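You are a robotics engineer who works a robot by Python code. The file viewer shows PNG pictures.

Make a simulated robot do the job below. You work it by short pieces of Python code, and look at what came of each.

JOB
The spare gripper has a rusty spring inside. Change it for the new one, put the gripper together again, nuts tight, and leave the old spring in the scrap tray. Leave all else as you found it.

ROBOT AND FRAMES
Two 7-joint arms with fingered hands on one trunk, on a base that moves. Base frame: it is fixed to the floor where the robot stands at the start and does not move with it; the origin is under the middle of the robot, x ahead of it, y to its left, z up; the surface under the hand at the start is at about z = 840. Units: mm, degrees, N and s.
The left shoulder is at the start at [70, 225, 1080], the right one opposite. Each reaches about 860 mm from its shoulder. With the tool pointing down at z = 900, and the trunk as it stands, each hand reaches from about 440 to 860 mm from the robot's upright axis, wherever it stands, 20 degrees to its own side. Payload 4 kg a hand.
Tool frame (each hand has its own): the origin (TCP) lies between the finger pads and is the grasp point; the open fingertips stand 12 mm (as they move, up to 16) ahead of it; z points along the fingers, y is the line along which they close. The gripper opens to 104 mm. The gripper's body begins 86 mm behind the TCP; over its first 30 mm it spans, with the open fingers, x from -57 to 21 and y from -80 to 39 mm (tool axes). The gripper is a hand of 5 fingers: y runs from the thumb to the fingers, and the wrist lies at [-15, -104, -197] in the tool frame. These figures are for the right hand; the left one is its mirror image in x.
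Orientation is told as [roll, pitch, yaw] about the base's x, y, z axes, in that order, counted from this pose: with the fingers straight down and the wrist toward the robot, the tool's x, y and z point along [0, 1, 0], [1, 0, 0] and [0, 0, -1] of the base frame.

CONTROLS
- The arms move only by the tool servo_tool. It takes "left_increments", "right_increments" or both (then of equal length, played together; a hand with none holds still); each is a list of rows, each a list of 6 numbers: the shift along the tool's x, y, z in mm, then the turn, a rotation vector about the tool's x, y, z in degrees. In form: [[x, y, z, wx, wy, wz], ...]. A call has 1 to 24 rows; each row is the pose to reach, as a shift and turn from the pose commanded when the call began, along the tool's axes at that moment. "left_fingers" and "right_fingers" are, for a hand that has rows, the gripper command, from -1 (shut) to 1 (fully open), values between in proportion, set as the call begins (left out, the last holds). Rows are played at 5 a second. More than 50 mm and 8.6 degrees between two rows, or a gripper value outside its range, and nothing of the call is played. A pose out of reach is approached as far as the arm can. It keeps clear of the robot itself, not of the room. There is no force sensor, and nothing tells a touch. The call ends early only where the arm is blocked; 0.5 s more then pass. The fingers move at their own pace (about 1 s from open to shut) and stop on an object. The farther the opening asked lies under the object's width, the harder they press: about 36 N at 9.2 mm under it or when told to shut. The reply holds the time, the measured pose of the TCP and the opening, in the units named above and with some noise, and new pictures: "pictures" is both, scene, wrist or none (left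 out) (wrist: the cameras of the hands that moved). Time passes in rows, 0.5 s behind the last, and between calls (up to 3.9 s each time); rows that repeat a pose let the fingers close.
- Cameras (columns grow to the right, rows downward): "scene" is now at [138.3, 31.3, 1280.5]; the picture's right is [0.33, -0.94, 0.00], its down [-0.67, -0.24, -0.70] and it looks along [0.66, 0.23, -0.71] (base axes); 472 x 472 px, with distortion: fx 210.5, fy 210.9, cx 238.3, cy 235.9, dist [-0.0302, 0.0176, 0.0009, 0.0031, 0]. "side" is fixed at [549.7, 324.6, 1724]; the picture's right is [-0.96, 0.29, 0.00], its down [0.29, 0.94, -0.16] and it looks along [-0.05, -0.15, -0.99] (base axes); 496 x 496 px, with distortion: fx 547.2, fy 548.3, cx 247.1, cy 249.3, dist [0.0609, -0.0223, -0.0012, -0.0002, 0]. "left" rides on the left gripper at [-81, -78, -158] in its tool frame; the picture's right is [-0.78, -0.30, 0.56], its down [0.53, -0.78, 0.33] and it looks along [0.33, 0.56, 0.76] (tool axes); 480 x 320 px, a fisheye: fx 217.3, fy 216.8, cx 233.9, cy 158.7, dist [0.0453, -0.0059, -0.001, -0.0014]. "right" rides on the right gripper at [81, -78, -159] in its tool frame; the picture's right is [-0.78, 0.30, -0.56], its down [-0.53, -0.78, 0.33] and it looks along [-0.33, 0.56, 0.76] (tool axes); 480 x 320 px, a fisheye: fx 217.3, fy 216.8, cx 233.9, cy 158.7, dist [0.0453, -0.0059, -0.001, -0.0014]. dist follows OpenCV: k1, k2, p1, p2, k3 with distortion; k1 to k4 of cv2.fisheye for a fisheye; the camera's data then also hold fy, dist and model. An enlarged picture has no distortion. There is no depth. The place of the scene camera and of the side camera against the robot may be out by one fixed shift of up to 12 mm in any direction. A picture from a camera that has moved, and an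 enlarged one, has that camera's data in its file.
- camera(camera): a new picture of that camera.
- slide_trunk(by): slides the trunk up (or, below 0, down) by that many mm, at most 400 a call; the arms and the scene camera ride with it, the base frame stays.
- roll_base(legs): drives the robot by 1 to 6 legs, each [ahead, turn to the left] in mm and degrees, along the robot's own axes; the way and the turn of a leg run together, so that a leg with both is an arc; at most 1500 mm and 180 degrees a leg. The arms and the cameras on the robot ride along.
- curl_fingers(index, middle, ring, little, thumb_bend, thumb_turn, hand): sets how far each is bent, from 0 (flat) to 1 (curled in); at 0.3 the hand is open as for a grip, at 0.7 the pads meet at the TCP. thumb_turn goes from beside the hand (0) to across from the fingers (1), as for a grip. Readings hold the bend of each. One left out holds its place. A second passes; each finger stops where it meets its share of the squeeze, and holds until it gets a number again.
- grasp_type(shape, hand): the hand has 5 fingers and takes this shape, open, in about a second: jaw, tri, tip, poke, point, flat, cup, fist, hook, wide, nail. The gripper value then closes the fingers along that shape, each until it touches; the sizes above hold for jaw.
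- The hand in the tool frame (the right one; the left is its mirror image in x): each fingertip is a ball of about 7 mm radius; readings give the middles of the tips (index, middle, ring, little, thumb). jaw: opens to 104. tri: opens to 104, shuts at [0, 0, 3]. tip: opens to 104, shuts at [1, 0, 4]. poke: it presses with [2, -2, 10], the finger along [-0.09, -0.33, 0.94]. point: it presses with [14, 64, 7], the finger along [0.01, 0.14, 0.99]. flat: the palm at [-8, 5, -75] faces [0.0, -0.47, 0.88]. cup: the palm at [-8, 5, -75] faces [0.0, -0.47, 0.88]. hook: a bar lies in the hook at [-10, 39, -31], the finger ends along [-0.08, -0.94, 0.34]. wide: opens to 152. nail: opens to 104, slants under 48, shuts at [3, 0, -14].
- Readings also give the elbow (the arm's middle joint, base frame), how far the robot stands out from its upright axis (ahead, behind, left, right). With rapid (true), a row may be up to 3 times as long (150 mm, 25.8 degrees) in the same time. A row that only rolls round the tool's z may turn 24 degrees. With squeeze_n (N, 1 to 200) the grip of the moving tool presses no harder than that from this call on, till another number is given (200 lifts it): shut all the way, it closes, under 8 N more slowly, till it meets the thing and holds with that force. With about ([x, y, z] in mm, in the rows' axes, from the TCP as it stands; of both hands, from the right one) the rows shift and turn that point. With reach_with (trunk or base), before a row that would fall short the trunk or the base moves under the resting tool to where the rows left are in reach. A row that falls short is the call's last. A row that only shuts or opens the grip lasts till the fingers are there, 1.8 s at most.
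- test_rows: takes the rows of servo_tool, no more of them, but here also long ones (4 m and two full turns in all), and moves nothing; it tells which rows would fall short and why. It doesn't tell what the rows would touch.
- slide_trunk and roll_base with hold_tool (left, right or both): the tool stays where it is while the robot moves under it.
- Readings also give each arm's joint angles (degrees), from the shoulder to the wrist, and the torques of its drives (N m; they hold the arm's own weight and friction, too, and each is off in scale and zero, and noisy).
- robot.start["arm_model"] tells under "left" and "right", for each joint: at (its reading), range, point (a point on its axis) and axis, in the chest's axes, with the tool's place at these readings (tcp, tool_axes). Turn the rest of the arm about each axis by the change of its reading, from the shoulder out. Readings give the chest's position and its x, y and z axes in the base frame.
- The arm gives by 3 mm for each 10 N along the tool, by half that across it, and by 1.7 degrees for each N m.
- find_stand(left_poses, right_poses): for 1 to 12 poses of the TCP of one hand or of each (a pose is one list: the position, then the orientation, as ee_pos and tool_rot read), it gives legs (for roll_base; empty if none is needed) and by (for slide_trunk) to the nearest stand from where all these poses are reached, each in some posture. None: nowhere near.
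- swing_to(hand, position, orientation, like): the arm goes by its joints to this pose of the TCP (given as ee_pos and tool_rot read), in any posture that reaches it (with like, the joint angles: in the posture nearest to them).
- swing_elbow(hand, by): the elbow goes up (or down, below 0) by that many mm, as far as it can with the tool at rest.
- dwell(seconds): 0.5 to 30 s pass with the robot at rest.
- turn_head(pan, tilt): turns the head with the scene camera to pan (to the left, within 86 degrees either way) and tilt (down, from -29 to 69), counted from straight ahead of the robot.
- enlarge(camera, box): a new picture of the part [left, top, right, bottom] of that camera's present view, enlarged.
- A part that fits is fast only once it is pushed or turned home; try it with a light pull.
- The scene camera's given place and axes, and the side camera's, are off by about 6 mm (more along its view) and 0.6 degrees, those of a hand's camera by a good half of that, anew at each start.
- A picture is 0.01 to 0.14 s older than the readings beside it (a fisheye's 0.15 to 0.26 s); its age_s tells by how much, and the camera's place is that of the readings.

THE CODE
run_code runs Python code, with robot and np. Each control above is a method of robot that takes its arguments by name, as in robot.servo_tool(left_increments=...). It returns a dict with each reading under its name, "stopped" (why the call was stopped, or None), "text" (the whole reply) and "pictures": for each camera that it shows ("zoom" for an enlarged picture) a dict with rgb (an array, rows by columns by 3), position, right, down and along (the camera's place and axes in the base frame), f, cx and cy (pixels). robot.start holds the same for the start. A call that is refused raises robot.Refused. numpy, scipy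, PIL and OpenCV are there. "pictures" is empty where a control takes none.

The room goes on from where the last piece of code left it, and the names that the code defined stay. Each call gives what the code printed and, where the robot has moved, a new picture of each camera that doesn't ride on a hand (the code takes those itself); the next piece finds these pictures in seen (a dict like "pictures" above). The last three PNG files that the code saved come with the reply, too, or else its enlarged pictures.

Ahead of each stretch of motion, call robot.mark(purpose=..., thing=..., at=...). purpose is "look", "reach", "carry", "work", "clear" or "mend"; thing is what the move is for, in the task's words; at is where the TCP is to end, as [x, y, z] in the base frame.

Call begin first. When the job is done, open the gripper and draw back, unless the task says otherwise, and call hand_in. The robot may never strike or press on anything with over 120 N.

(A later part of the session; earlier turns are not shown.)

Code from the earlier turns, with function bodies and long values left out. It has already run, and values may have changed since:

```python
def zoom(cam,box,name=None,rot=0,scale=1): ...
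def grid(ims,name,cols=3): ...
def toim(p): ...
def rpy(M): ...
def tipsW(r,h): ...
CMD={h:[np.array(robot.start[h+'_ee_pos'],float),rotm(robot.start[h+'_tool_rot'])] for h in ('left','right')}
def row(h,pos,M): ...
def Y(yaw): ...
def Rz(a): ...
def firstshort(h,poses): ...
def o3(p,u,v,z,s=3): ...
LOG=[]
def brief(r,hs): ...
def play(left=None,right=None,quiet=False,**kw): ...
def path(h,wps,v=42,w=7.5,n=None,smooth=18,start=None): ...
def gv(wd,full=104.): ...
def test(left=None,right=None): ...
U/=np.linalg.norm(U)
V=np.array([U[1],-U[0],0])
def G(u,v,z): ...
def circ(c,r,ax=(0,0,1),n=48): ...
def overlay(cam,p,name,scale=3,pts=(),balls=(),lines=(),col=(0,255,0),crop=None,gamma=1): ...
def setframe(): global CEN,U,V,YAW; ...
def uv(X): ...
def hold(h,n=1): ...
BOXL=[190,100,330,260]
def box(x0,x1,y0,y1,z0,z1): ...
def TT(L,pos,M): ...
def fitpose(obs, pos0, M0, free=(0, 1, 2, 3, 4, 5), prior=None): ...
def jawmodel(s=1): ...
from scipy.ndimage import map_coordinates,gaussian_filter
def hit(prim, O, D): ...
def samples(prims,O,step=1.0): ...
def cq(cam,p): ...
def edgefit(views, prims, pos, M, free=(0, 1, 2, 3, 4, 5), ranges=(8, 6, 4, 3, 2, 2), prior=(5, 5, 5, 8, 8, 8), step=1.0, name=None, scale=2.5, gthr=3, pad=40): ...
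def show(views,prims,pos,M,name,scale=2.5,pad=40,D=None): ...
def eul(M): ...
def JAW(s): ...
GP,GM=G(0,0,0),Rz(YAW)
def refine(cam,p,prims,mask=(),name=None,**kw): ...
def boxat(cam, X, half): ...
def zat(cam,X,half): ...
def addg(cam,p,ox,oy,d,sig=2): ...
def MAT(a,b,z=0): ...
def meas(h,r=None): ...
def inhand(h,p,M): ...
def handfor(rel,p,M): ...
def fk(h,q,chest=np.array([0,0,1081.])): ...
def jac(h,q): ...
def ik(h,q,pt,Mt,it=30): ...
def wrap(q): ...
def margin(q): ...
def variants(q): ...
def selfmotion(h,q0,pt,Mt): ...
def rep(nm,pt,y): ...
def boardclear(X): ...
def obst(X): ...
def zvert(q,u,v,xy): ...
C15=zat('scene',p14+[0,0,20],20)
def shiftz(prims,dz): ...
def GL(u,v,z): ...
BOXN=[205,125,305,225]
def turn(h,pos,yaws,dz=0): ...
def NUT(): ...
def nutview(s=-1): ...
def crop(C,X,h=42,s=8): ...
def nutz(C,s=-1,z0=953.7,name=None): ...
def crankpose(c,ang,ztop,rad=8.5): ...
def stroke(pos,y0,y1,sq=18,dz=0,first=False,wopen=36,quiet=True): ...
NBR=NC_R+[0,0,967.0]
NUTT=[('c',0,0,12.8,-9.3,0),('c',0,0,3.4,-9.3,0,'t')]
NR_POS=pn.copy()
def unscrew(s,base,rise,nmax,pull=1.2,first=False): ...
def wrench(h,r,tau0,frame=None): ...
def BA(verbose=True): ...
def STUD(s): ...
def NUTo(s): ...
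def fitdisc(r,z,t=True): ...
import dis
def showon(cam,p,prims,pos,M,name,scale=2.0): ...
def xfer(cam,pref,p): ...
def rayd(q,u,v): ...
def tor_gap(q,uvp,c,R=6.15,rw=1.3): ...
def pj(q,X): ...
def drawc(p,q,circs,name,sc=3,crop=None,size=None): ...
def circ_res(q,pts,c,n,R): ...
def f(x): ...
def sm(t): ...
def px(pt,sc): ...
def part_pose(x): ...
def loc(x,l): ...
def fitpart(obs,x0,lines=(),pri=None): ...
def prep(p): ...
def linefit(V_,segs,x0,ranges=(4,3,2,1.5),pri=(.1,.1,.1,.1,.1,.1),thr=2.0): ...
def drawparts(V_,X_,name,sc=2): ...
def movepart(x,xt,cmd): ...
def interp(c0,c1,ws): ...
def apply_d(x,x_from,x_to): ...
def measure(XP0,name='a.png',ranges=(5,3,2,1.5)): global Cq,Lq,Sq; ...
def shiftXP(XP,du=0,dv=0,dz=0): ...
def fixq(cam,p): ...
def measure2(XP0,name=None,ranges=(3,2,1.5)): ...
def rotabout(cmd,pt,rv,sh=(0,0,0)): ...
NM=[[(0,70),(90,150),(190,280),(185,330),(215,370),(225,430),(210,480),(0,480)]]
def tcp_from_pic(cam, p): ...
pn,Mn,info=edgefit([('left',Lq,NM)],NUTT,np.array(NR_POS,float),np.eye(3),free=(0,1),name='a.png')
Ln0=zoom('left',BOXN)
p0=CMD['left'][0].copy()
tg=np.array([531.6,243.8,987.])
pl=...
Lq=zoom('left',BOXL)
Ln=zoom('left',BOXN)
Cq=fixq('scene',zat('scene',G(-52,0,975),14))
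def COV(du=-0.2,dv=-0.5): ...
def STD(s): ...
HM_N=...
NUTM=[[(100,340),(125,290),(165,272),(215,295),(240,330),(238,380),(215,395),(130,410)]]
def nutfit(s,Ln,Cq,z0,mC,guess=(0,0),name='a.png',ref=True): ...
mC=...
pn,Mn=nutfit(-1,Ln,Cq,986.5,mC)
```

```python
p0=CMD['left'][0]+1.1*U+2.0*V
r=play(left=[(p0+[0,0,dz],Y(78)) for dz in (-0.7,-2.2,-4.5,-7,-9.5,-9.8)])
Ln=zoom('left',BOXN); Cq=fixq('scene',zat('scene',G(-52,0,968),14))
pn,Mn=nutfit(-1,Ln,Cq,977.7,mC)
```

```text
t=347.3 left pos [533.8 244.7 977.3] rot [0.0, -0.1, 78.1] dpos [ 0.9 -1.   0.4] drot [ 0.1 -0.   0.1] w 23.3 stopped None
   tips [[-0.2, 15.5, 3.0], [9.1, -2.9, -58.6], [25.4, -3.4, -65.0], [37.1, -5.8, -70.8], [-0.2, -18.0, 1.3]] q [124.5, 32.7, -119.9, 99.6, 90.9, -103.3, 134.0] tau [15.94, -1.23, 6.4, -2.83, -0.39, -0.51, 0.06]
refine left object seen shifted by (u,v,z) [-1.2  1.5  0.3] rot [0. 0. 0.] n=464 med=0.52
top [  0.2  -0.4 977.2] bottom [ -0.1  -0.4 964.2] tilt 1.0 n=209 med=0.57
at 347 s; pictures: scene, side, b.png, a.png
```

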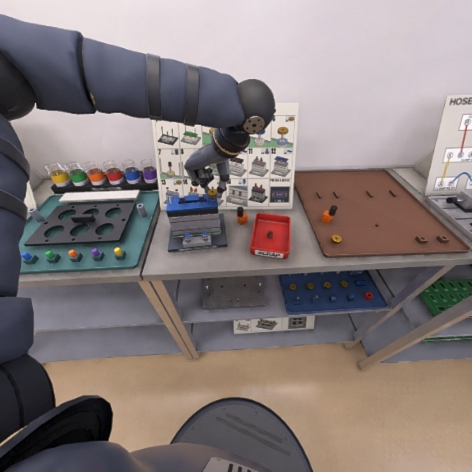

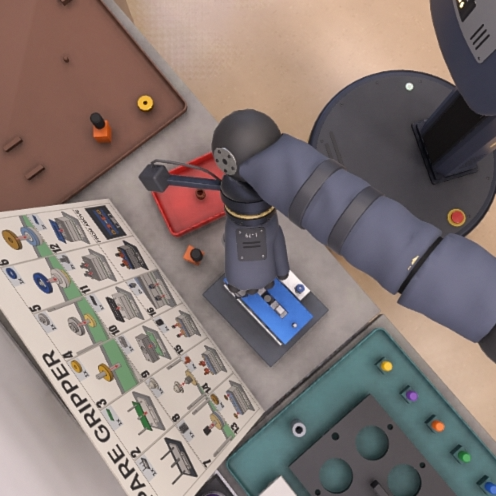

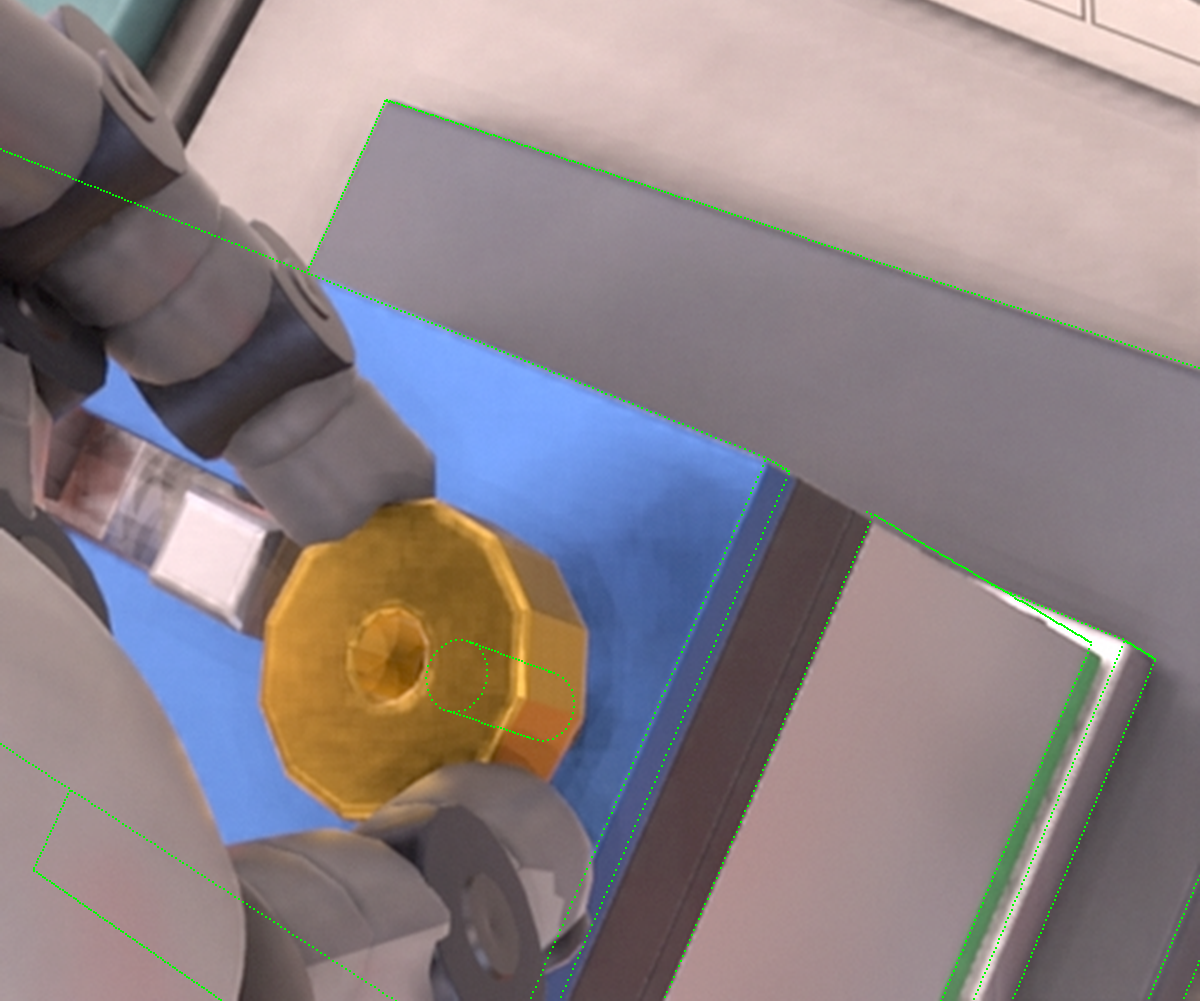

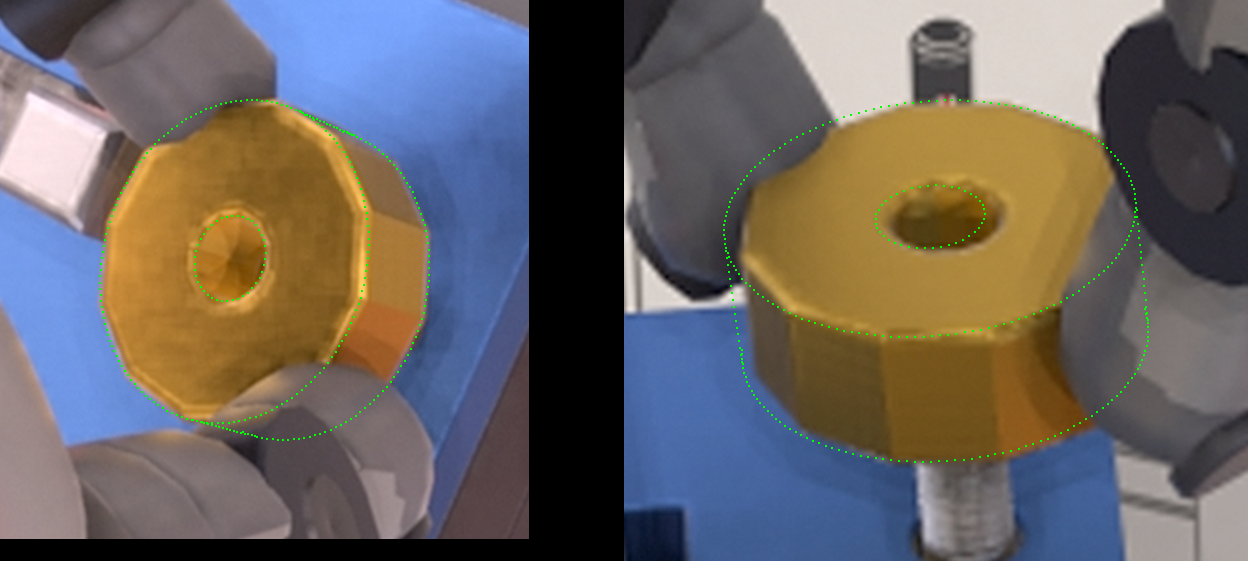

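```python
robot.mark(purpose='work',thing='right nut',at=[531.6,243.8,967])
p0=CMD['left'][0]+0.3*U-0.2*V
r=play(left=[(np.r_[p0[:2],z],Y(78)) for z in (974.5,972,970,969.4)],squeeze_n=18)
Cq=fixq('scene',zat('scene',G(-52,0,962),14)); im0=toim(Cq)
p1=np.array([532.6,243.6,969.0]); p0=CMD['left'][0].copy()
r=play(left=[(p0+(p1-p0)*f,Y(78-100*f)) for f in (.12,.34,.57,.8,.96,1.0)])
Cq2=fixq('scene',zat('scene',G(-52,0,962),14)); Ln=zoom('left',BOXN)
grid([im0,toim(Cq2),toim(Ln)],'a.png',cols=3)
dis.dis(nutz)
```

```text
t=348.3 left pos [533.9 244.7 971.8] rot [-0.1, 0.0, 77.9] dpos [ 1.3 -1.2  2.4] drot [-0.  -0.1 -0.1] w 20.4 stopped None
   tips [[-0.4, 15.6, 3.9], [9.1, -2.9, -58.6], [25.4, -3.4, -65.0], [37.1, -5.8, -70.8], [-0.2, -18.0, 1.3]] q [123.9, 32.9, -120.1, 100.1, 90.3, -102.8, 134.7] tau [14.31, -1.04, 4.96, -2.08, 0.01, -0.85, -0.09]
t=349.8 left pos [532.5 245.6 969.5] rot [0.0, -0.2, -22.0] dpos [-0.1  2.   0.5] drot [-0.1 -0.2 -0. ] w 20.0 stopped None
   tips [[-0.6, 16.5, 3.8], [9.1, -2.9, -58.6], [25.4, -3.4, -65.0], [37.1, -5.8, -70.8], [-0.2, -17.4, 1.7]] q [125.4, 62.2, -117.4, 112.8, 88.5, -55.0, 30.3] tau [10.54, -4.24, 6.84, -1.75, 0.1, 0.59, 0.01]
   2           RESUME                   0

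   3           LOAD_CONST               1 (0)
               LOAD_CONST               0 (None)
               IMPORT_NAME              0 (io)
               STORE_FAST               4 (io)
               LOAD_CONST               1 (0)
               LOAD_CONST               0 (None)
               IMPORT_NAME              1 (contextlib)
               STORE_FAST               5 (contextlib)

   4           LOAD_FAST                5 (contextlib)
               LOAD_ATTR                5 (redirect_stdout + NULL|self)
               LOAD_FAST                4 (io)
               LOAD_ATTR                7 (StringIO + NULL|self)
               CALL                     0
               CALL                     1
               BEFORE_WITH
       L1:     POP_TOP
               LOAD_GLOBAL              9 (refine + NULL)
               LOAD_CONST               2 ('scene')
               LOAD_FAST                0 (C)
               LOAD_GLOBAL             10 (BASEM)
               LOAD_GLOBAL             12 (STACK)
               BINARY_OP                0 (+)
               LOAD_GLOBAL             15 (NUTo + NULL)
               LOAD_CONST               3 (1)
               CALL                     1
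               BINARY_OP                0 (+)
               LOAD_GLOBAL             15 (NUTo + NULL)
               LOAD_CONST               4 (-1)
               CALL                     1
               BINARY_OP                0 (+)
               CALL                     3
               POP_TOP
       L2:     LOAD_CONST               0 (None)
               LOAD_CONST               0 (None)
               LOAD_CONST               0 (None)
               CALL                     2
               POP_TOP

   5   L3:     LOAD_GLOBAL             17 (edgefit + NULL)
               LOAD_CONST               2 ('scene')
               LOAD_FAST                0 (C)
               BUILD_TUPLE              2
               BUILD_LIST               1
               LOAD_CONST               5 (('c', 0, 0, 12.8, 4.8, 13.6))
               BUILD_LIST               1
               LOAD_GLOBAL             19 (G + NULL)
               LOAD_CONST               6 (52)
               LOAD_FAST                1 (s)
               BINARY_OP                5 (*)
               LOAD_CONST               1 (0)
               LOAD_FAST                2 (z0)
               CALL                     3
               LOAD_GLOBAL             20 (GM)
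               LOAD_CONST               7 ((2,))
               LOAD_CONST               8 ((4, 3, 2, 2))
               LOAD_FAST                3 (name)
               LOAD_CONST               9 (('free', 'ranges', 'name'))
               CALL_KW                  7
               UNPACK_SEQUENCE          3
               STORE_FAST_STORE_FAST  103 (p, M)
               STORE_FAST               8 (i)
               LOAD_GLOBAL             23 (float + NULL)
               LOAD_GLOBAL             25 (round + NULL)
               LOAD_FAST                6 (p)
               LOAD_CONST              10 (2)
               BINARY_SUBSCR
               LOAD_CONST              11 (954.06)
               BINARY_OP               10 (-)
               LOAD_CONST              10 (2)
               CALL                     2
               CALL                     1
               LOAD_FAST                8 (i)
               BUILD_TUPLE              2
               RETURN_VALUE

   4   L4:     PUSH_EXC_INFO
               WITH_EXCEPT_START
               TO_BOOL
               POP_JUMP_IF_TRUE         1 (to L5)
               RERAISE                  2
       L5:     POP_TOP
       L6:     POP_EXCEPT
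               POP_TOP
               POP_TOP
               JUMP_BACKWARD_NO_INTERRUPT 83 (to L3)

  --   L7:     COPY                     3
               POP_EXCEPT
               RERAISE                  1
ExceptionTable:
  L1 to L2 -> L4 [1] lasti
  L4 to L6 -> L7 [3] lasti
at 350 s; pictures: scene, side, a.png
```

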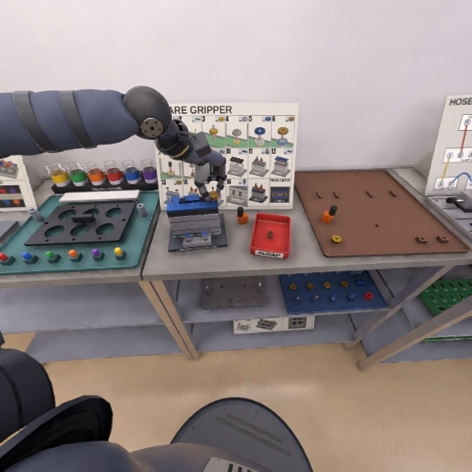

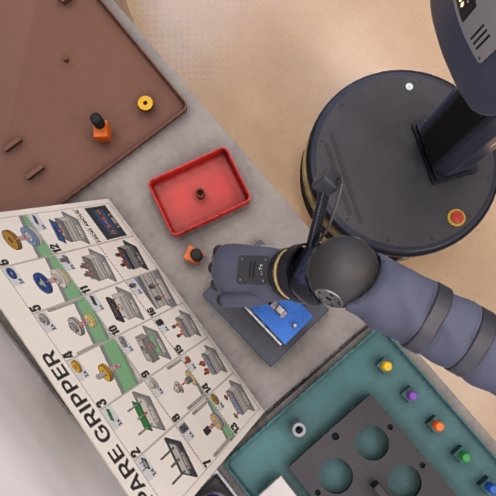

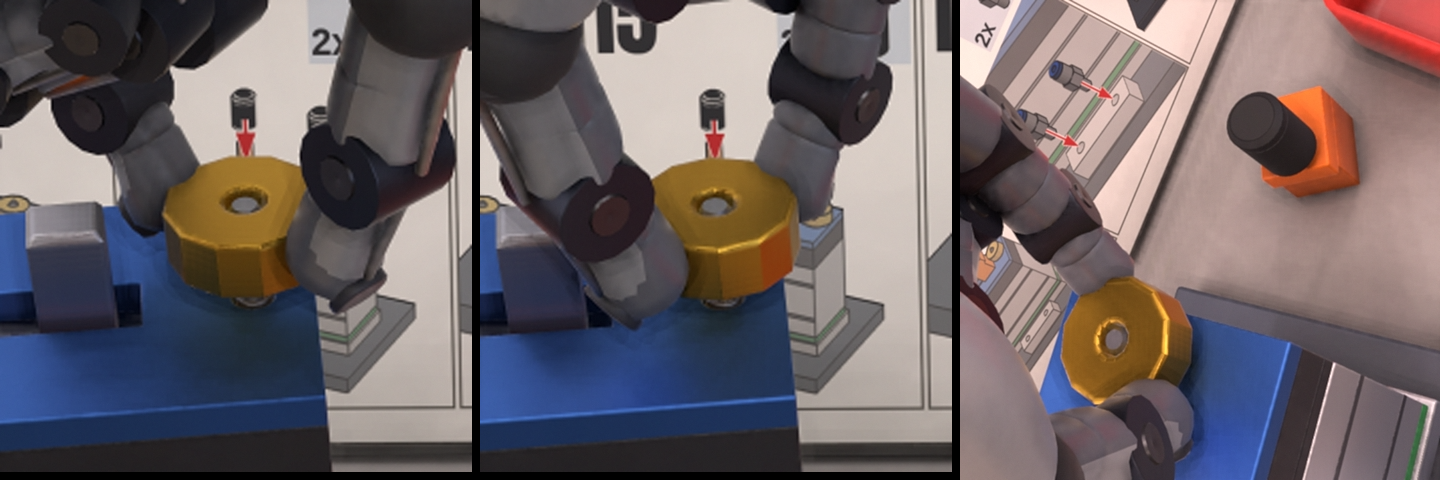

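```python
import io,contextlib
def ntop(s,z0,name=None,C=None):
    C=C or fixq('scene',zat('scene',G(s*52,0,962),14))
    c=pj(C['_q'],G(s*52,0,z0)); w=0.45*C['f']*12.8/np.linalg.norm(G(s*52,0,z0)-C['_q']['position'])
    mk=[[(0,0),(c[0]-w,0),(c[0]-w,472),(0,472)],[(c[0]+w*1.2,0),(472,0),(472,472),(c[0]+w*1.2,472)]]
    p_,M_,info=edgefit([('scene',C,mk)],[('c',0,0,12.6,-9.3,0)],G(s*52,0,z0),GM,free=(2,),ranges=(8,6,4,3,2),name=name)
    return round(float(p_[2]),2),C
def tighten(s,base,ztop,n,sq=18,y0=78,y1=-22):
    ims=[]
    for i in range(n):
        r=stroke(np.r_[base[:2],ztop+0.3],y0,y1,sq=sq,dz=-0.7,wopen=37)
        z,C=ntop(s,ztop-0.28)
        print(i,'t',r['time_s'],'pos',r['left_ee_pos'],'yaw',r['left_tool_rot'][2],'w',r['left_grip_width'],'tau7',r['left_joint torques'][6],'nut top',z,r['stopped'])
        ztop=z if abs(z-(ztop-0.28))<0.6 else ztop-0.28
        ims.append(toim(C))
        if r['stopped']: break
    return ztop,ims,r
z,C=ntop(-1,970.5,'b.png'); print(z)
Cr=dict(C15); Cr.pop('_q',None); print('orig',ntop(-1,966.8,C=fixq('scene',Cr))[0],ntop(1,966.8,C=Cr)[0])
zt,ims,r=tighten(-1,NBR,z,4)
grid(ims,'a.png',cols=4)
```

```text
970.31
orig 966.8 966.8
0 t 355.0 pos [533.2, 245.2, 970.7] yaw -22.0 w 15.8 tau7 0.15 nut top 970.0 None
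1 t 360.2 pos [531.9, 246.7, 970.1] yaw -22.0 w 17.2 tau7 0.16 nut top 969.81 None
2 t 365.3 pos [531.2, 244.7, 969.9] yaw -22.1 w 20.8 tau7 0.01 nut top 969.44 None
3 t 370.4 pos [532.4, 246.8, 970.8] yaw -22.0 w 19.7 tau7 0.21 nut top 969.11 None
at 370 s; pictures: scene, side, b.png, a.png
```

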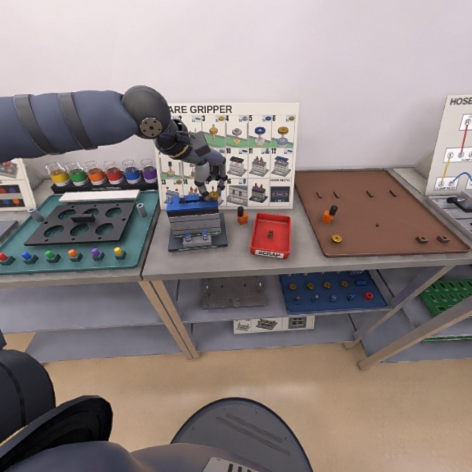

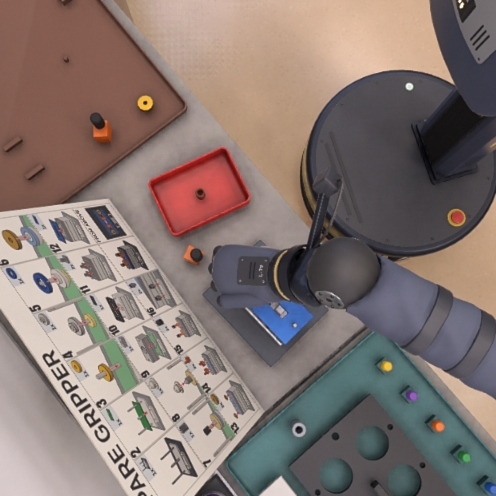

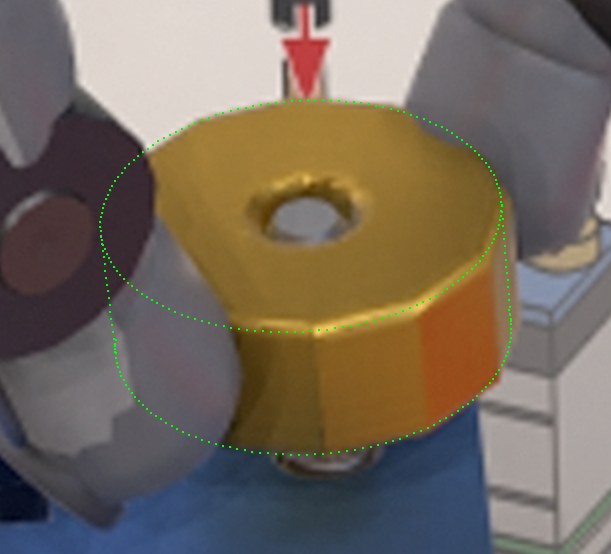

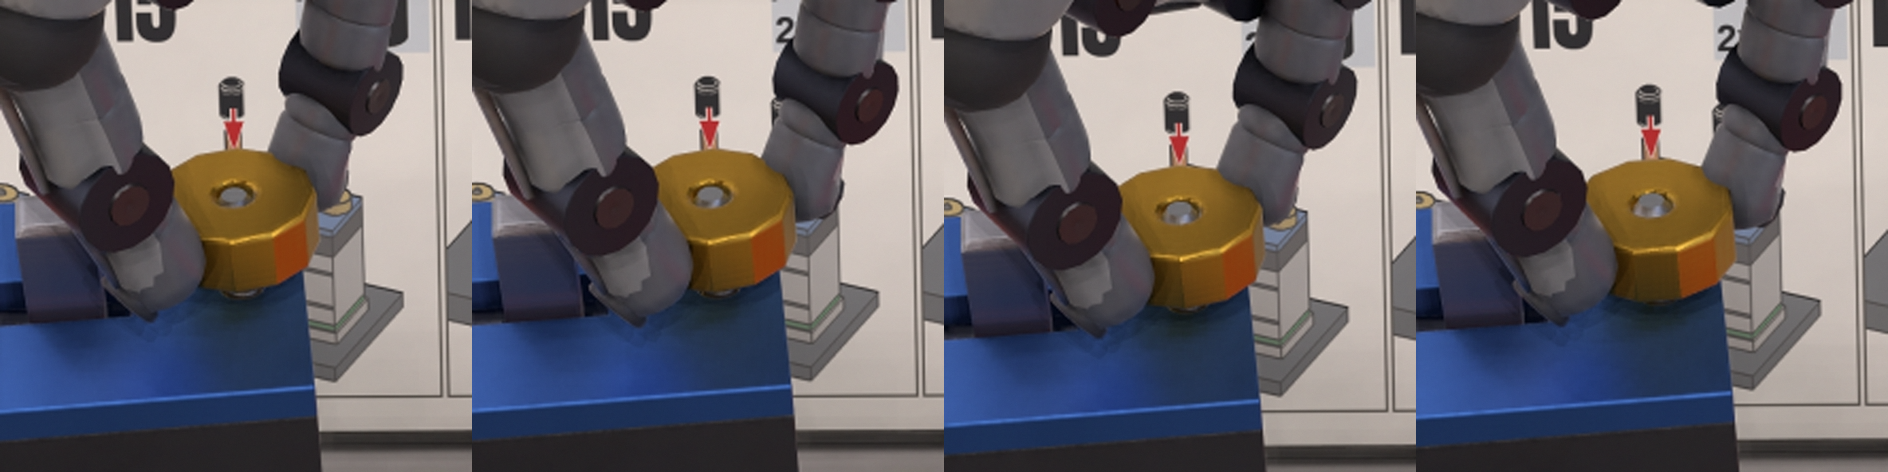

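```python
for e in LOG:
    e=e[0]
    if 'left_ee_pos' in e and (90<e['time_s']<135 or e['time_s']>349) and e['left_shape']=='tip':
        t=e['left_fingertips']
        print(e['time_s'],e['left_ee_pos'],e['left_tool_rot'][2],e['left_grip_width'],t[0],t[4],e['left_joint torques'][6])
Ln=zoom('left',BOXN); toim(Ln).resize((800,800)).save('a.png')
```

```text
92.1 [532.3, 245.3, 969.1] 72.8 18.3 [-0.6, 16.2, 4.2] [0.8, -17.7, 2.8] 0.0
94.8 [532.1, 244.5, 969.1] -17.1 37.1 [-0.2, 26.3, 4.4] [-0.4, -26.7, 3.4] 0.03
97.2 [532.5, 245.1, 969.4] 72.8 20.2 [0.4, 16.1, 4.2] [0.1, -17.9, 3.3] 0.0
99.8 [532.2, 244.8, 969.3] -17.3 39.5 [0.3, 26.7, 3.8] [-0.6, -26.4, 3.0] 0.04
102.3 [532.2, 244.8, 969.5] 73.0 19.7 [0.6, 17.1, 3.6] [0.1, -18.5, 2.8] 0.01
104.9 [531.7, 244.5, 969.4] -17.0 37.4 [0.0, 25.6, 4.3] [0.3, -27.2, 3.2] 0.04
107.5 [533.3, 244.6, 970.3] 72.8 17.8 [-0.2, 15.9, 4.0] [0.0, -17.6, 3.1] -0.04
110.6 [526.7, 240.6, 997.1] 26.9 38.2 [0.0, 25.8, 4.8] [-0.2, -27.1, 3.4] 0.06
123.6 [532.1, 244.0, 970.4] -22.0 37.6 [-0.2, 26.8, 4.7] [-0.1, -27.0, 3.0] 0.02
126.2 [532.9, 243.9, 970.9] 80.3 19.7 [-0.8, 16.7, 4.6] [-2.4, -16.8, 2.8] -0.16
128.7 [532.1, 243.5, 970.9] -22.1 35.7 [-0.5, 24.6, 4.1] [0.1, -26.3, 2.8] 0.03
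131.2 [533.5, 245.8, 970.9] 80.0 17.6 [-0.2, 16.0, 4.2] [0.2, -18.0, 2.6] -0.07
133.7 [532.7, 243.2, 970.7] -22.1 37.5 [-0.6, 26.2, 3.9] [-0.4, -26.7, 2.7] 0.0
349.8 [532.5, 245.6, 969.5] -22.0 20.0 [-0.6, 16.5, 3.8] [-0.2, -17.4, 1.7] 0.01
352.3 [531.6, 242.4, 969.8] 78.3 36.7 [0.4, 26.4, 4.0] [0.1, -26.1, 3.3] -0.05
355.0 [533.2, 245.2, 970.7] -22.0 15.8 [0.5, 16.0, 4.9] [-0.9, -16.2, 2.4] 0.15
357.7 [531.2, 243.7, 971.0] 78.0 36.0 [0.4, 26.1, 4.0] [-0.3, -27.5, 3.0] 0.03
360.2 [531.9, 246.7, 970.1] -22.0 17.2 [-5.3, 17.9, 5.0] [-1.5, -16.6, 3.3] 0.16
362.9 [531.9, 243.7, 970.2] 78.0 35.8 [-0.2, 26.2, 3.3] [0.5, -26.9, 2.8] 0.02
365.3 [531.2, 244.7, 969.9] -22.1 20.8 [0.1, 18.1, 4.0] [-1.3, -15.6, 2.5] 0.01
367.8 [532.0, 243.3, 970.7] 78.3 37.2 [-0.2, 25.3, 4.4] [-0.9, -25.9, 3.8] -0.01
370.4 [532.4, 246.8, 970.8] -22.0 19.7 [-3.9, 15.9, 3.7] [0.4, -16.6, 3.9] 0.21
at 370 s; pictures: a.png
```

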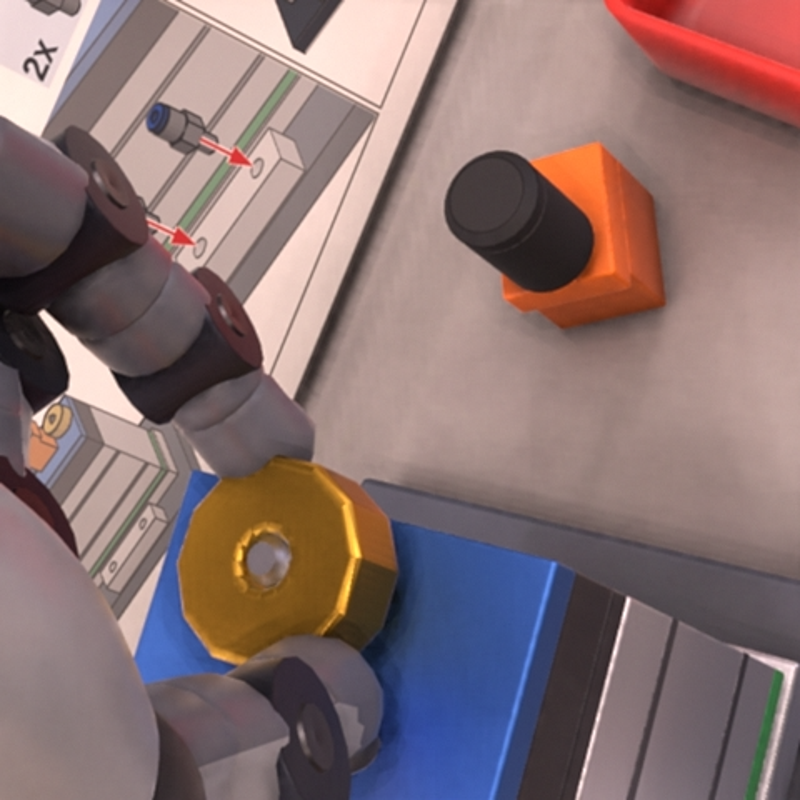

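```python
def stroke2(pa,pb,y0,y1,sq=18,wopen=35.5,fr=(.15,.38,.61,.84,1.0)):
    pc=CMD['left'][0].copy(); yc=rpy(CMD['left'][1])[2]; fb=(.15,.38,.61,.84,1.0)
    play(hold('left',1)+[(pc+(pa-pc)*f,Y(yc+(y0-yc)*f)) for f in fb],left_fingers=gv(wopen),quiet=True)
    return play(hold('left',1)+[(pa+(pb-pa)*f,Y(y0+(y1-y0)*f)) for f in fr],left_fingers=-1,squeeze_n=sq,quiet=True)
def tighten(s,A,B,ztop,n,sq=18,y0=78,y1=-22,**kw):
    ims=[]
    for i in range(n):
        r=stroke2(np.r_[A,ztop+0.2],np.r_[B,ztop-0.5],y0,y1,sq=sq,**kw)
        z,C=ntop(s,ztop-0.28); t=r['left_fingertips']
        print(i,'t',r['time_s'],'pos',r['left_ee_pos'],'yaw',r['left_tool_rot'][2],'w',r['left_grip_width'],t[0],t[4],'tau7',r['left_joint torques'][6],'nut top',z,r['stopped'])
        ztop=z if abs(z-(ztop-0.28))<0.6 else ztop-0.28
        ims.append(toim(C))
        if r['stopped']: break
    return ztop,ims,r
AR=(532.1,244.4); BR=(531.6,242.8)
zt,ims,r=tighten(-1,AR,BR,zt,7)
grid(ims,'a.png',cols=4)
```

```text
0 t 375.4 pos [533.7, 245.1, 969.7] yaw -22.2 w 17.3 [-1.2, 16.1, 4.5] [2.2, -17.7, 1.9] tau7 0.07 nut top 968.81 None
1 t 380.4 pos [533.7, 243.5, 969.2] yaw -21.8 w 17.7 [-0.4, 16.0, 3.4] [1.2, -17.6, 1.2] tau7 0.07 nut top 968.52 None
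2 t 385.2 pos [532.7, 244.5, 968.7] yaw -22.1 w 20.9 [0.4, 16.1, 4.6] [1.0, -16.8, 1.8] tau7 0.1 nut top 968.31 None
3 t 390.4 pos [533.4, 245.9, 968.3] yaw -22.2 w 19.0 [0.3, 16.5, 3.7] [1.2, -18.5, 1.9] tau7 0.19 nut top 967.93 None
4 t 395.4 pos [533.5, 245.6, 966.7] yaw -22.1 w 17.7 [-3.7, 15.9, 3.8] [0.3, -17.3, 2.9] tau7 0.27 nut top 967.7 None
5 t 400.5 pos [532.5, 245.7, 966.3] yaw -22.0 w 21.1 [-0.3, 17.0, 4.3] [-0.3, -16.8, 1.4] tau7 0.17 nut top 967.46 None
6 t 405.7 pos [532.3, 243.1, 966.4] yaw -21.8 w 20.7 [0.3, 17.6, 3.9] [-1.0, -17.8, 3.2] tau7 0.03 nut top 967.22 None
at 406 s; pictures: scene, side, a.png
```

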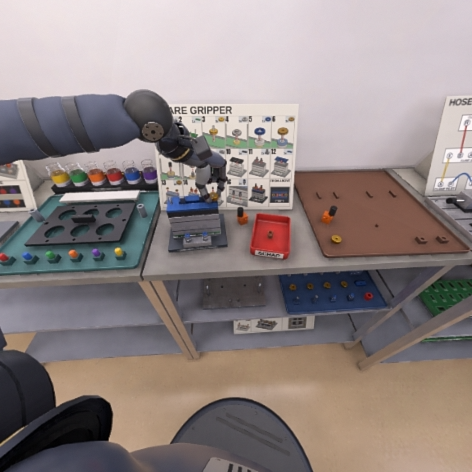

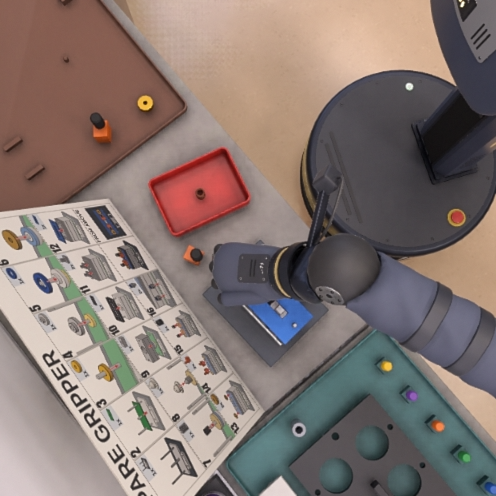

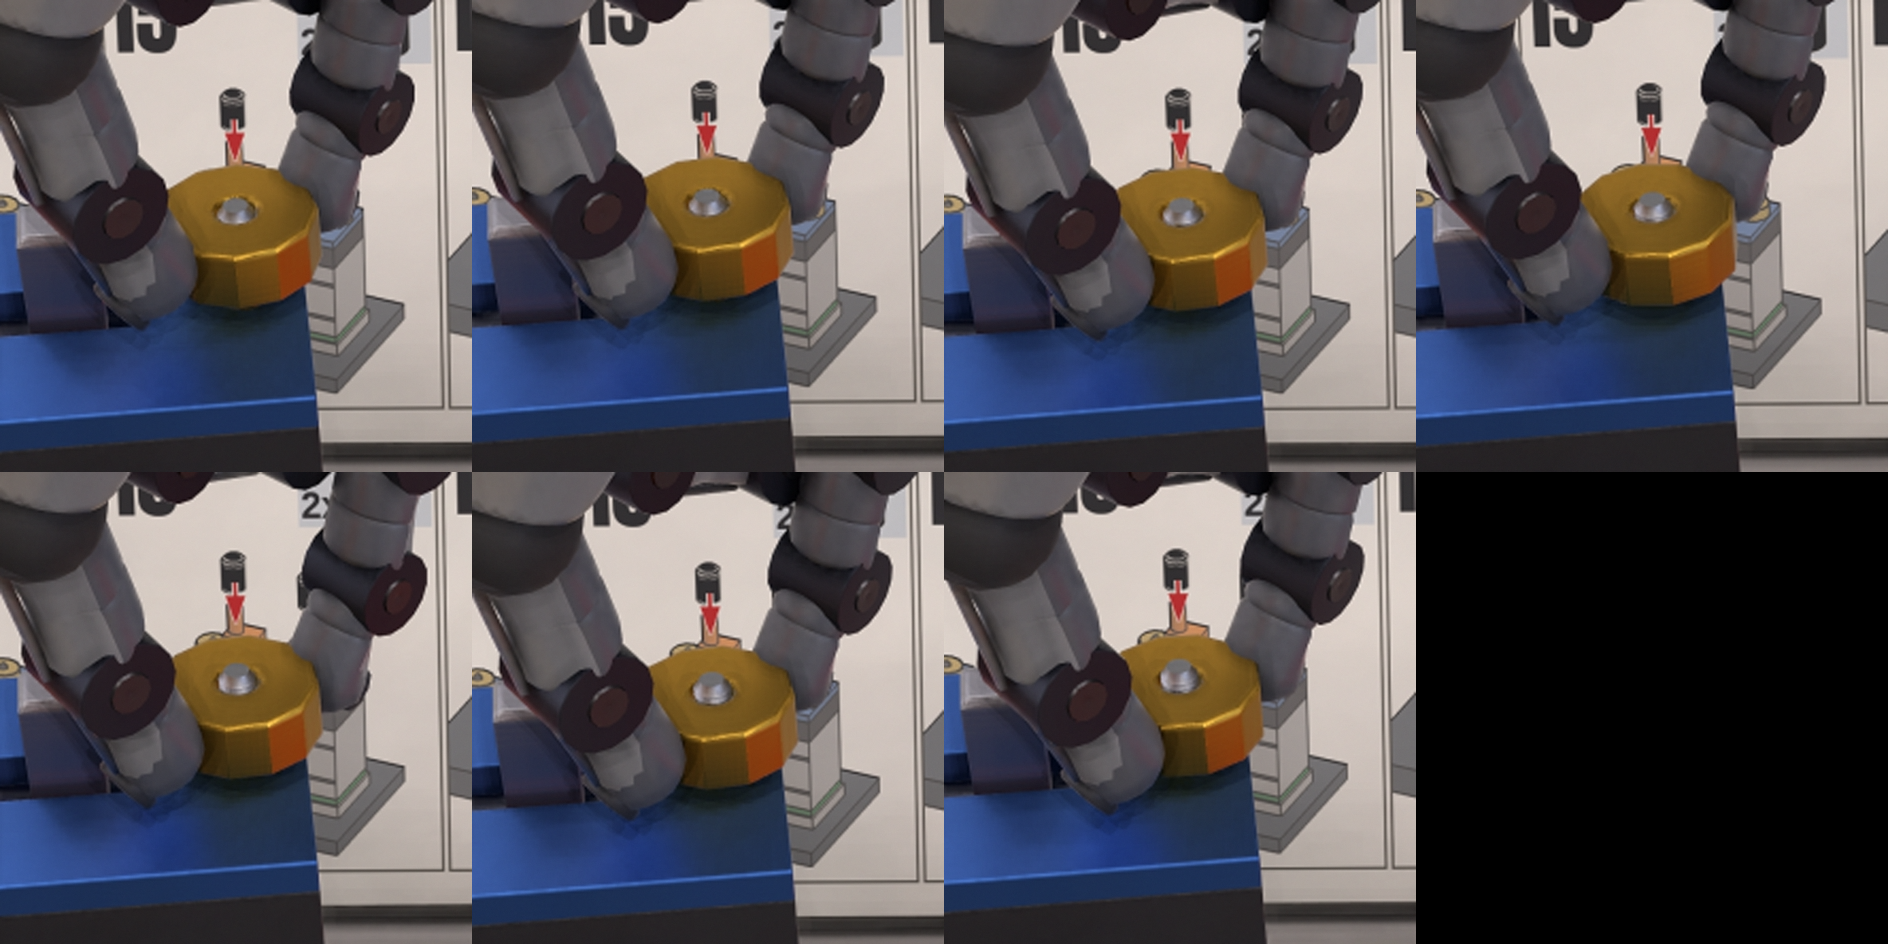

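```python
zt,ims,r=tighten(-1,AR,(531.2,243.0),zt,2,sq=26)
Ln=zoom('left',BOXN)
grid(ims+[toim(Ln)],'a.png',cols=3)
for e in LOG:
    e=e[0]
    if 'left_ee_pos' in e and (30<e['time_s']<60) and e['left_shape']=='tip':
        t=e['left_fingertips']
        print(e['time_s'],e['left_ee_pos'],e['left_tool_rot'][2],e['left_grip_width'],t[0],t[4],e['left_joint torques'][6])
```

```text
0 t 410.8 pos [532.3, 244.3, 966.3] yaw -22.1 w 18.1 [-0.2, 17.4, 4.1] [1.5, -16.1, 2.0] tau7 0.15 nut top 966.85 None
1 t 415.8 pos [532.0, 243.3, 967.0] yaw -22.1 w 16.3 [0.1, 17.1, 4.3] [-0.2, -16.1, 3.6] tau7 0.11 nut top 966.53 None
31.2 [520.1, 266.1, 1007.8] 27.2 14.9 [0.4, 13.8, 4.2] [-0.1, -16.2, 3.7] -0.06
33.9 [684.1, -50.5, 869.4] -15.1 14.9 [0.4, 13.8, 4.2] [-1.0, -15.6, 3.1] 0.03
34.4 [684.0, -50.3, 868.9] -15.1 15.0 [0.4, 13.8, 4.2] [-1.0, -15.6, 3.1] -0.03
35.9 [684.3, -49.3, 865.4] -15.0 44.1 [0.3, 29.1, 4.1] [-0.4, -31.5, 2.4] 0.02
39.0 [533.1, 244.1, 966.9] -16.8 44.1 [0.3, 29.1, 4.1] [-0.4, -31.5, 2.4] 0.03
40.9 [533.0, 244.1, 966.7] -16.7 18.7 [-0.3, 16.7, 4.2] [-0.6, -16.2, 1.8] 0.02
43.0 [533.4, 243.9, 966.7] 73.1 18.7 [-0.3, 16.7, 4.2] [-0.6, -16.2, 1.8] -0.01
45.7 [532.0, 244.2, 967.1] -16.9 40.0 [-1.1, 26.2, 4.0] [-0.2, -27.2, 2.6] -0.01
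48.5 [532.6, 244.2, 966.7] 73.4 20.8 [-0.1, 16.2, 4.3] [-1.9, -18.0, 2.1] -0.09
51.2 [530.9, 243.9, 968.4] -16.9 38.8 [0.2, 25.9, 3.9] [-0.1, -27.1, 2.6] 0.03
54.1 [532.4, 244.2, 967.5] 73.2 20.6 [-0.4, 17.1, 4.2] [-0.4, -17.0, 2.7] -0.06
55.0 [532.6, 243.7, 966.5] 73.1 20.5 [-0.4, 17.1, 4.2] [-0.4, -17.0, 2.7] -0.05
57.7 [530.1, 243.9, 968.3] -16.9 38.8 [0.1, 26.4, 4.6] [0.0, -27.3, 3.1] 0.01
at 416 s; pictures: scene, side, a.png
```

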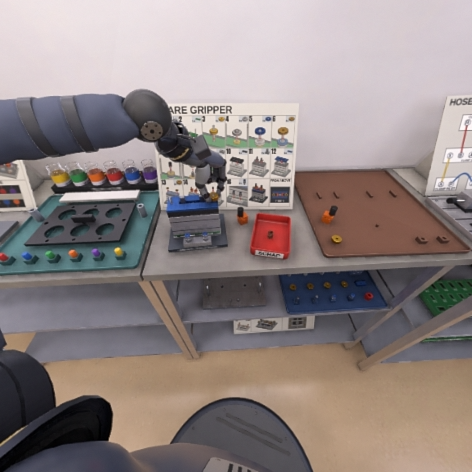

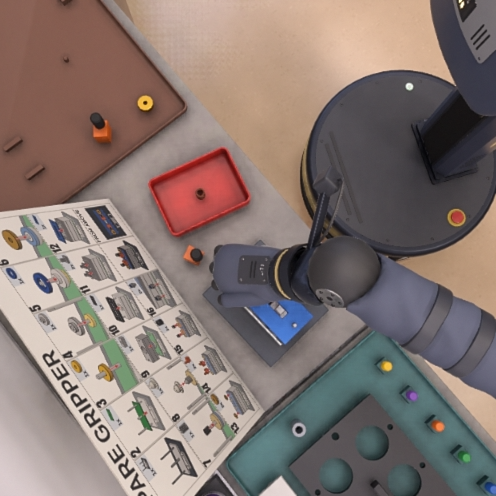

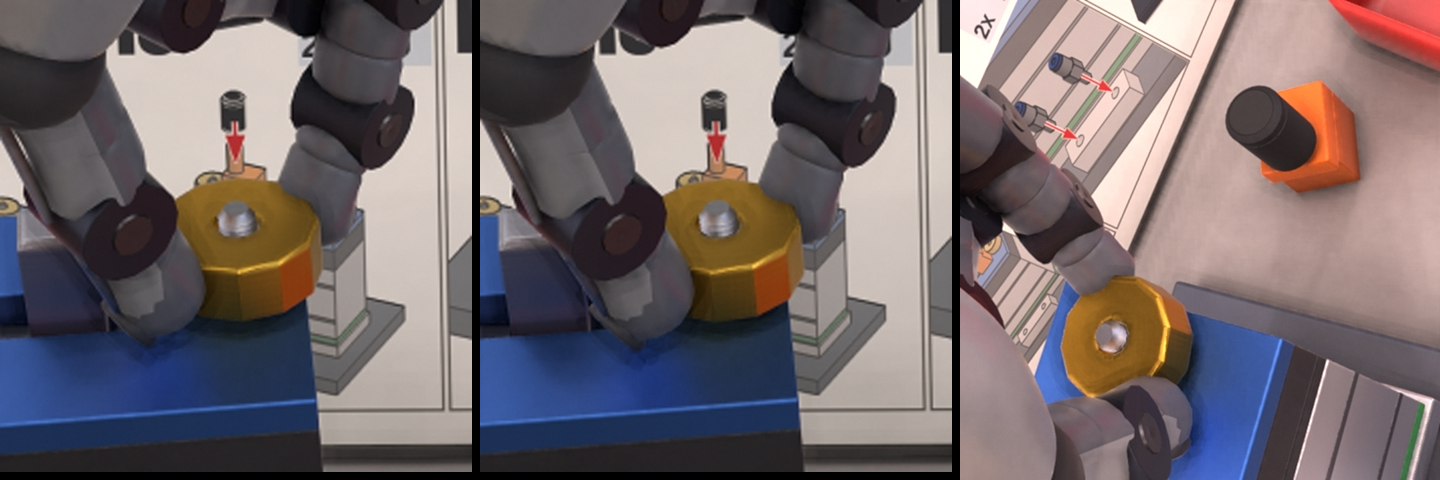

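```python
def phase(s,C,zt):
    # orientation (deg mod 30) of the 12-gon's facets from the shading of its rim in the scene picture
    q=C['_q']; im=C['rgb'].astype(float).sum(2); out=[]
    th=np.radians(np.arange(150,262,0.5))
    P_=np.array([pj(q,G(s*52,0,zt-4.6)+12.5*np.array([np.cos(t),np.sin(t),0])) for t in th])
    v=sum(map_coordinates(im,[P_[:,1]+o,P_[:,0]],order=1) for o in (-8,-4,0,4,8))
    g=np.abs(np.gradient(gaussian_filter(v,1.5))); return np.degrees(th),g
pa=np.r_[AR,966.8]; pb=np.r_[531.6,243.3,966.3]
r=stroke2(pa,pa+(pb-pa)*.4,78,38,sq=34,fr=(.25,.6,.9,1.0))
def rep():
    t=r['left_fingertips']; print('t',r['time_s'],'pos',r['left_ee_pos'],'rot',r['left_tool_rot'],'w',r['left_grip_width'],t[0],t[4],'tau',r['left_joint torques'],r['stopped'])
rep(); La_=zoom('left',BOXN); z1,C1_=ntop(-1,966.4); print(z1)
grid([toim(La_).resize((720,720)),toim(C1_).resize((720,720))],'a.png',cols=2)
```

```text
t 420.6 pos [531.0, 246.2, 966.1] rot [0.3, -0.2, 38.0] w 18.5 [0.2, 16.5, 4.2] [-0.1, -16.8, 2.3] tau [14.2, -3.69, 8.18, -2.5, -1.17, 1.14, 0.22] None
966.52
at 421 s; pictures: scene, side, a.png
```

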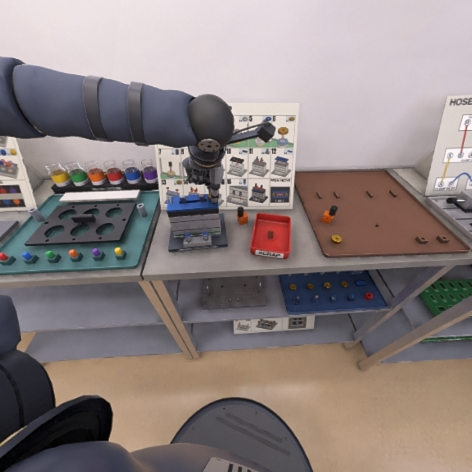

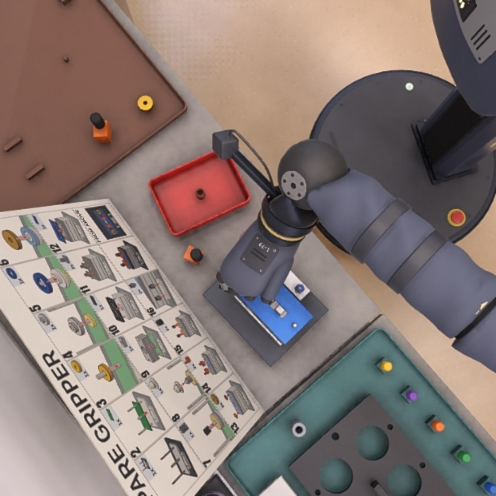

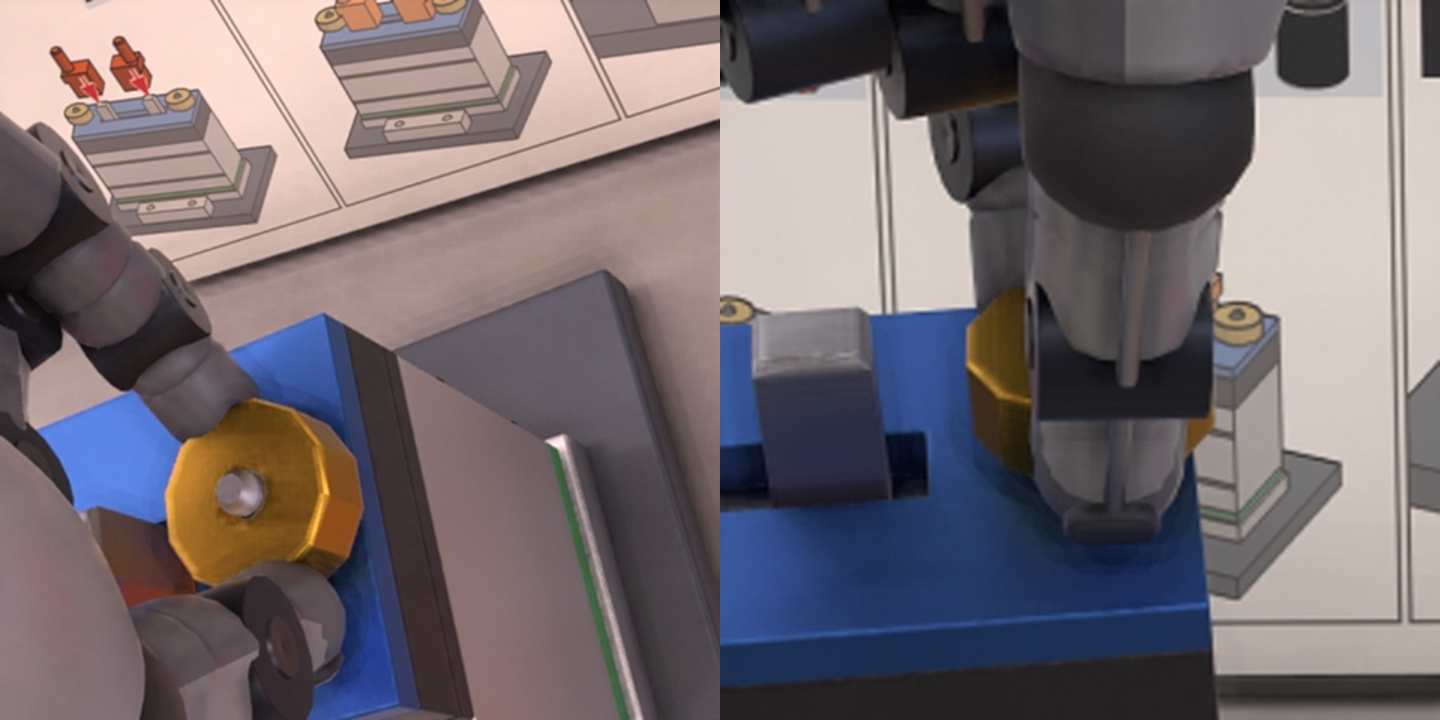

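```python
ims=[toim(La_).crop((80,230,280,430)).resize((480,480))]
for k,yy in enumerate((18,-2,-22)):
    f=(78-yy)/100
    pp=pa+(pb-pa)*f+np.array([0.3,-0.8,0])*(1 if k<2 else 0.3)
    r=play(left=[(pp,Y(yy+8)),(pp,Y(yy+0.5)),(pp,Y(yy))],quiet=True); rep()
    L_=zoom('left',BOXN); ims.append(toim(L_).crop((80,230,280,430)).resize((480,480)))
    if r['left_joint torques'][6]>0.45: break
z1,C1_=ntop(-1,966.3); print(z1)
grid(ims+[toim(C1_)],'a.png',cols=3)
```

```text
t 421.7 pos [530.6, 247.2, 966.0] rot [0.2, -0.3, 17.9] w 18.4 [0.2, 16.5, 4.2] [-0.1, -16.8, 2.3] tau [13.11, -5.45, 8.86, -1.07, -0.37, 1.92, 0.22] None
t 422.4 pos [532.2, 246.1, 966.0] rot [0.4, -0.1, -1.7] w 18.4 [0.2, 16.5, 4.2] [-0.1, -16.8, 2.3] tau [11.59, -6.46, 9.45, -0.25, -0.01, 2.33, 0.28] None
t 423.3 pos [532.4, 248.0, 967.7] rot [0.5, -0.5, -22.1] w 18.4 [0.2, 16.5, 4.2] [-0.1, -16.8, 2.3] tau [11.35, -7.31, 9.24, 0.12, 1.02, 2.13, 0.27] None
966.4
at 423 s; pictures: scene, side, a.png
```

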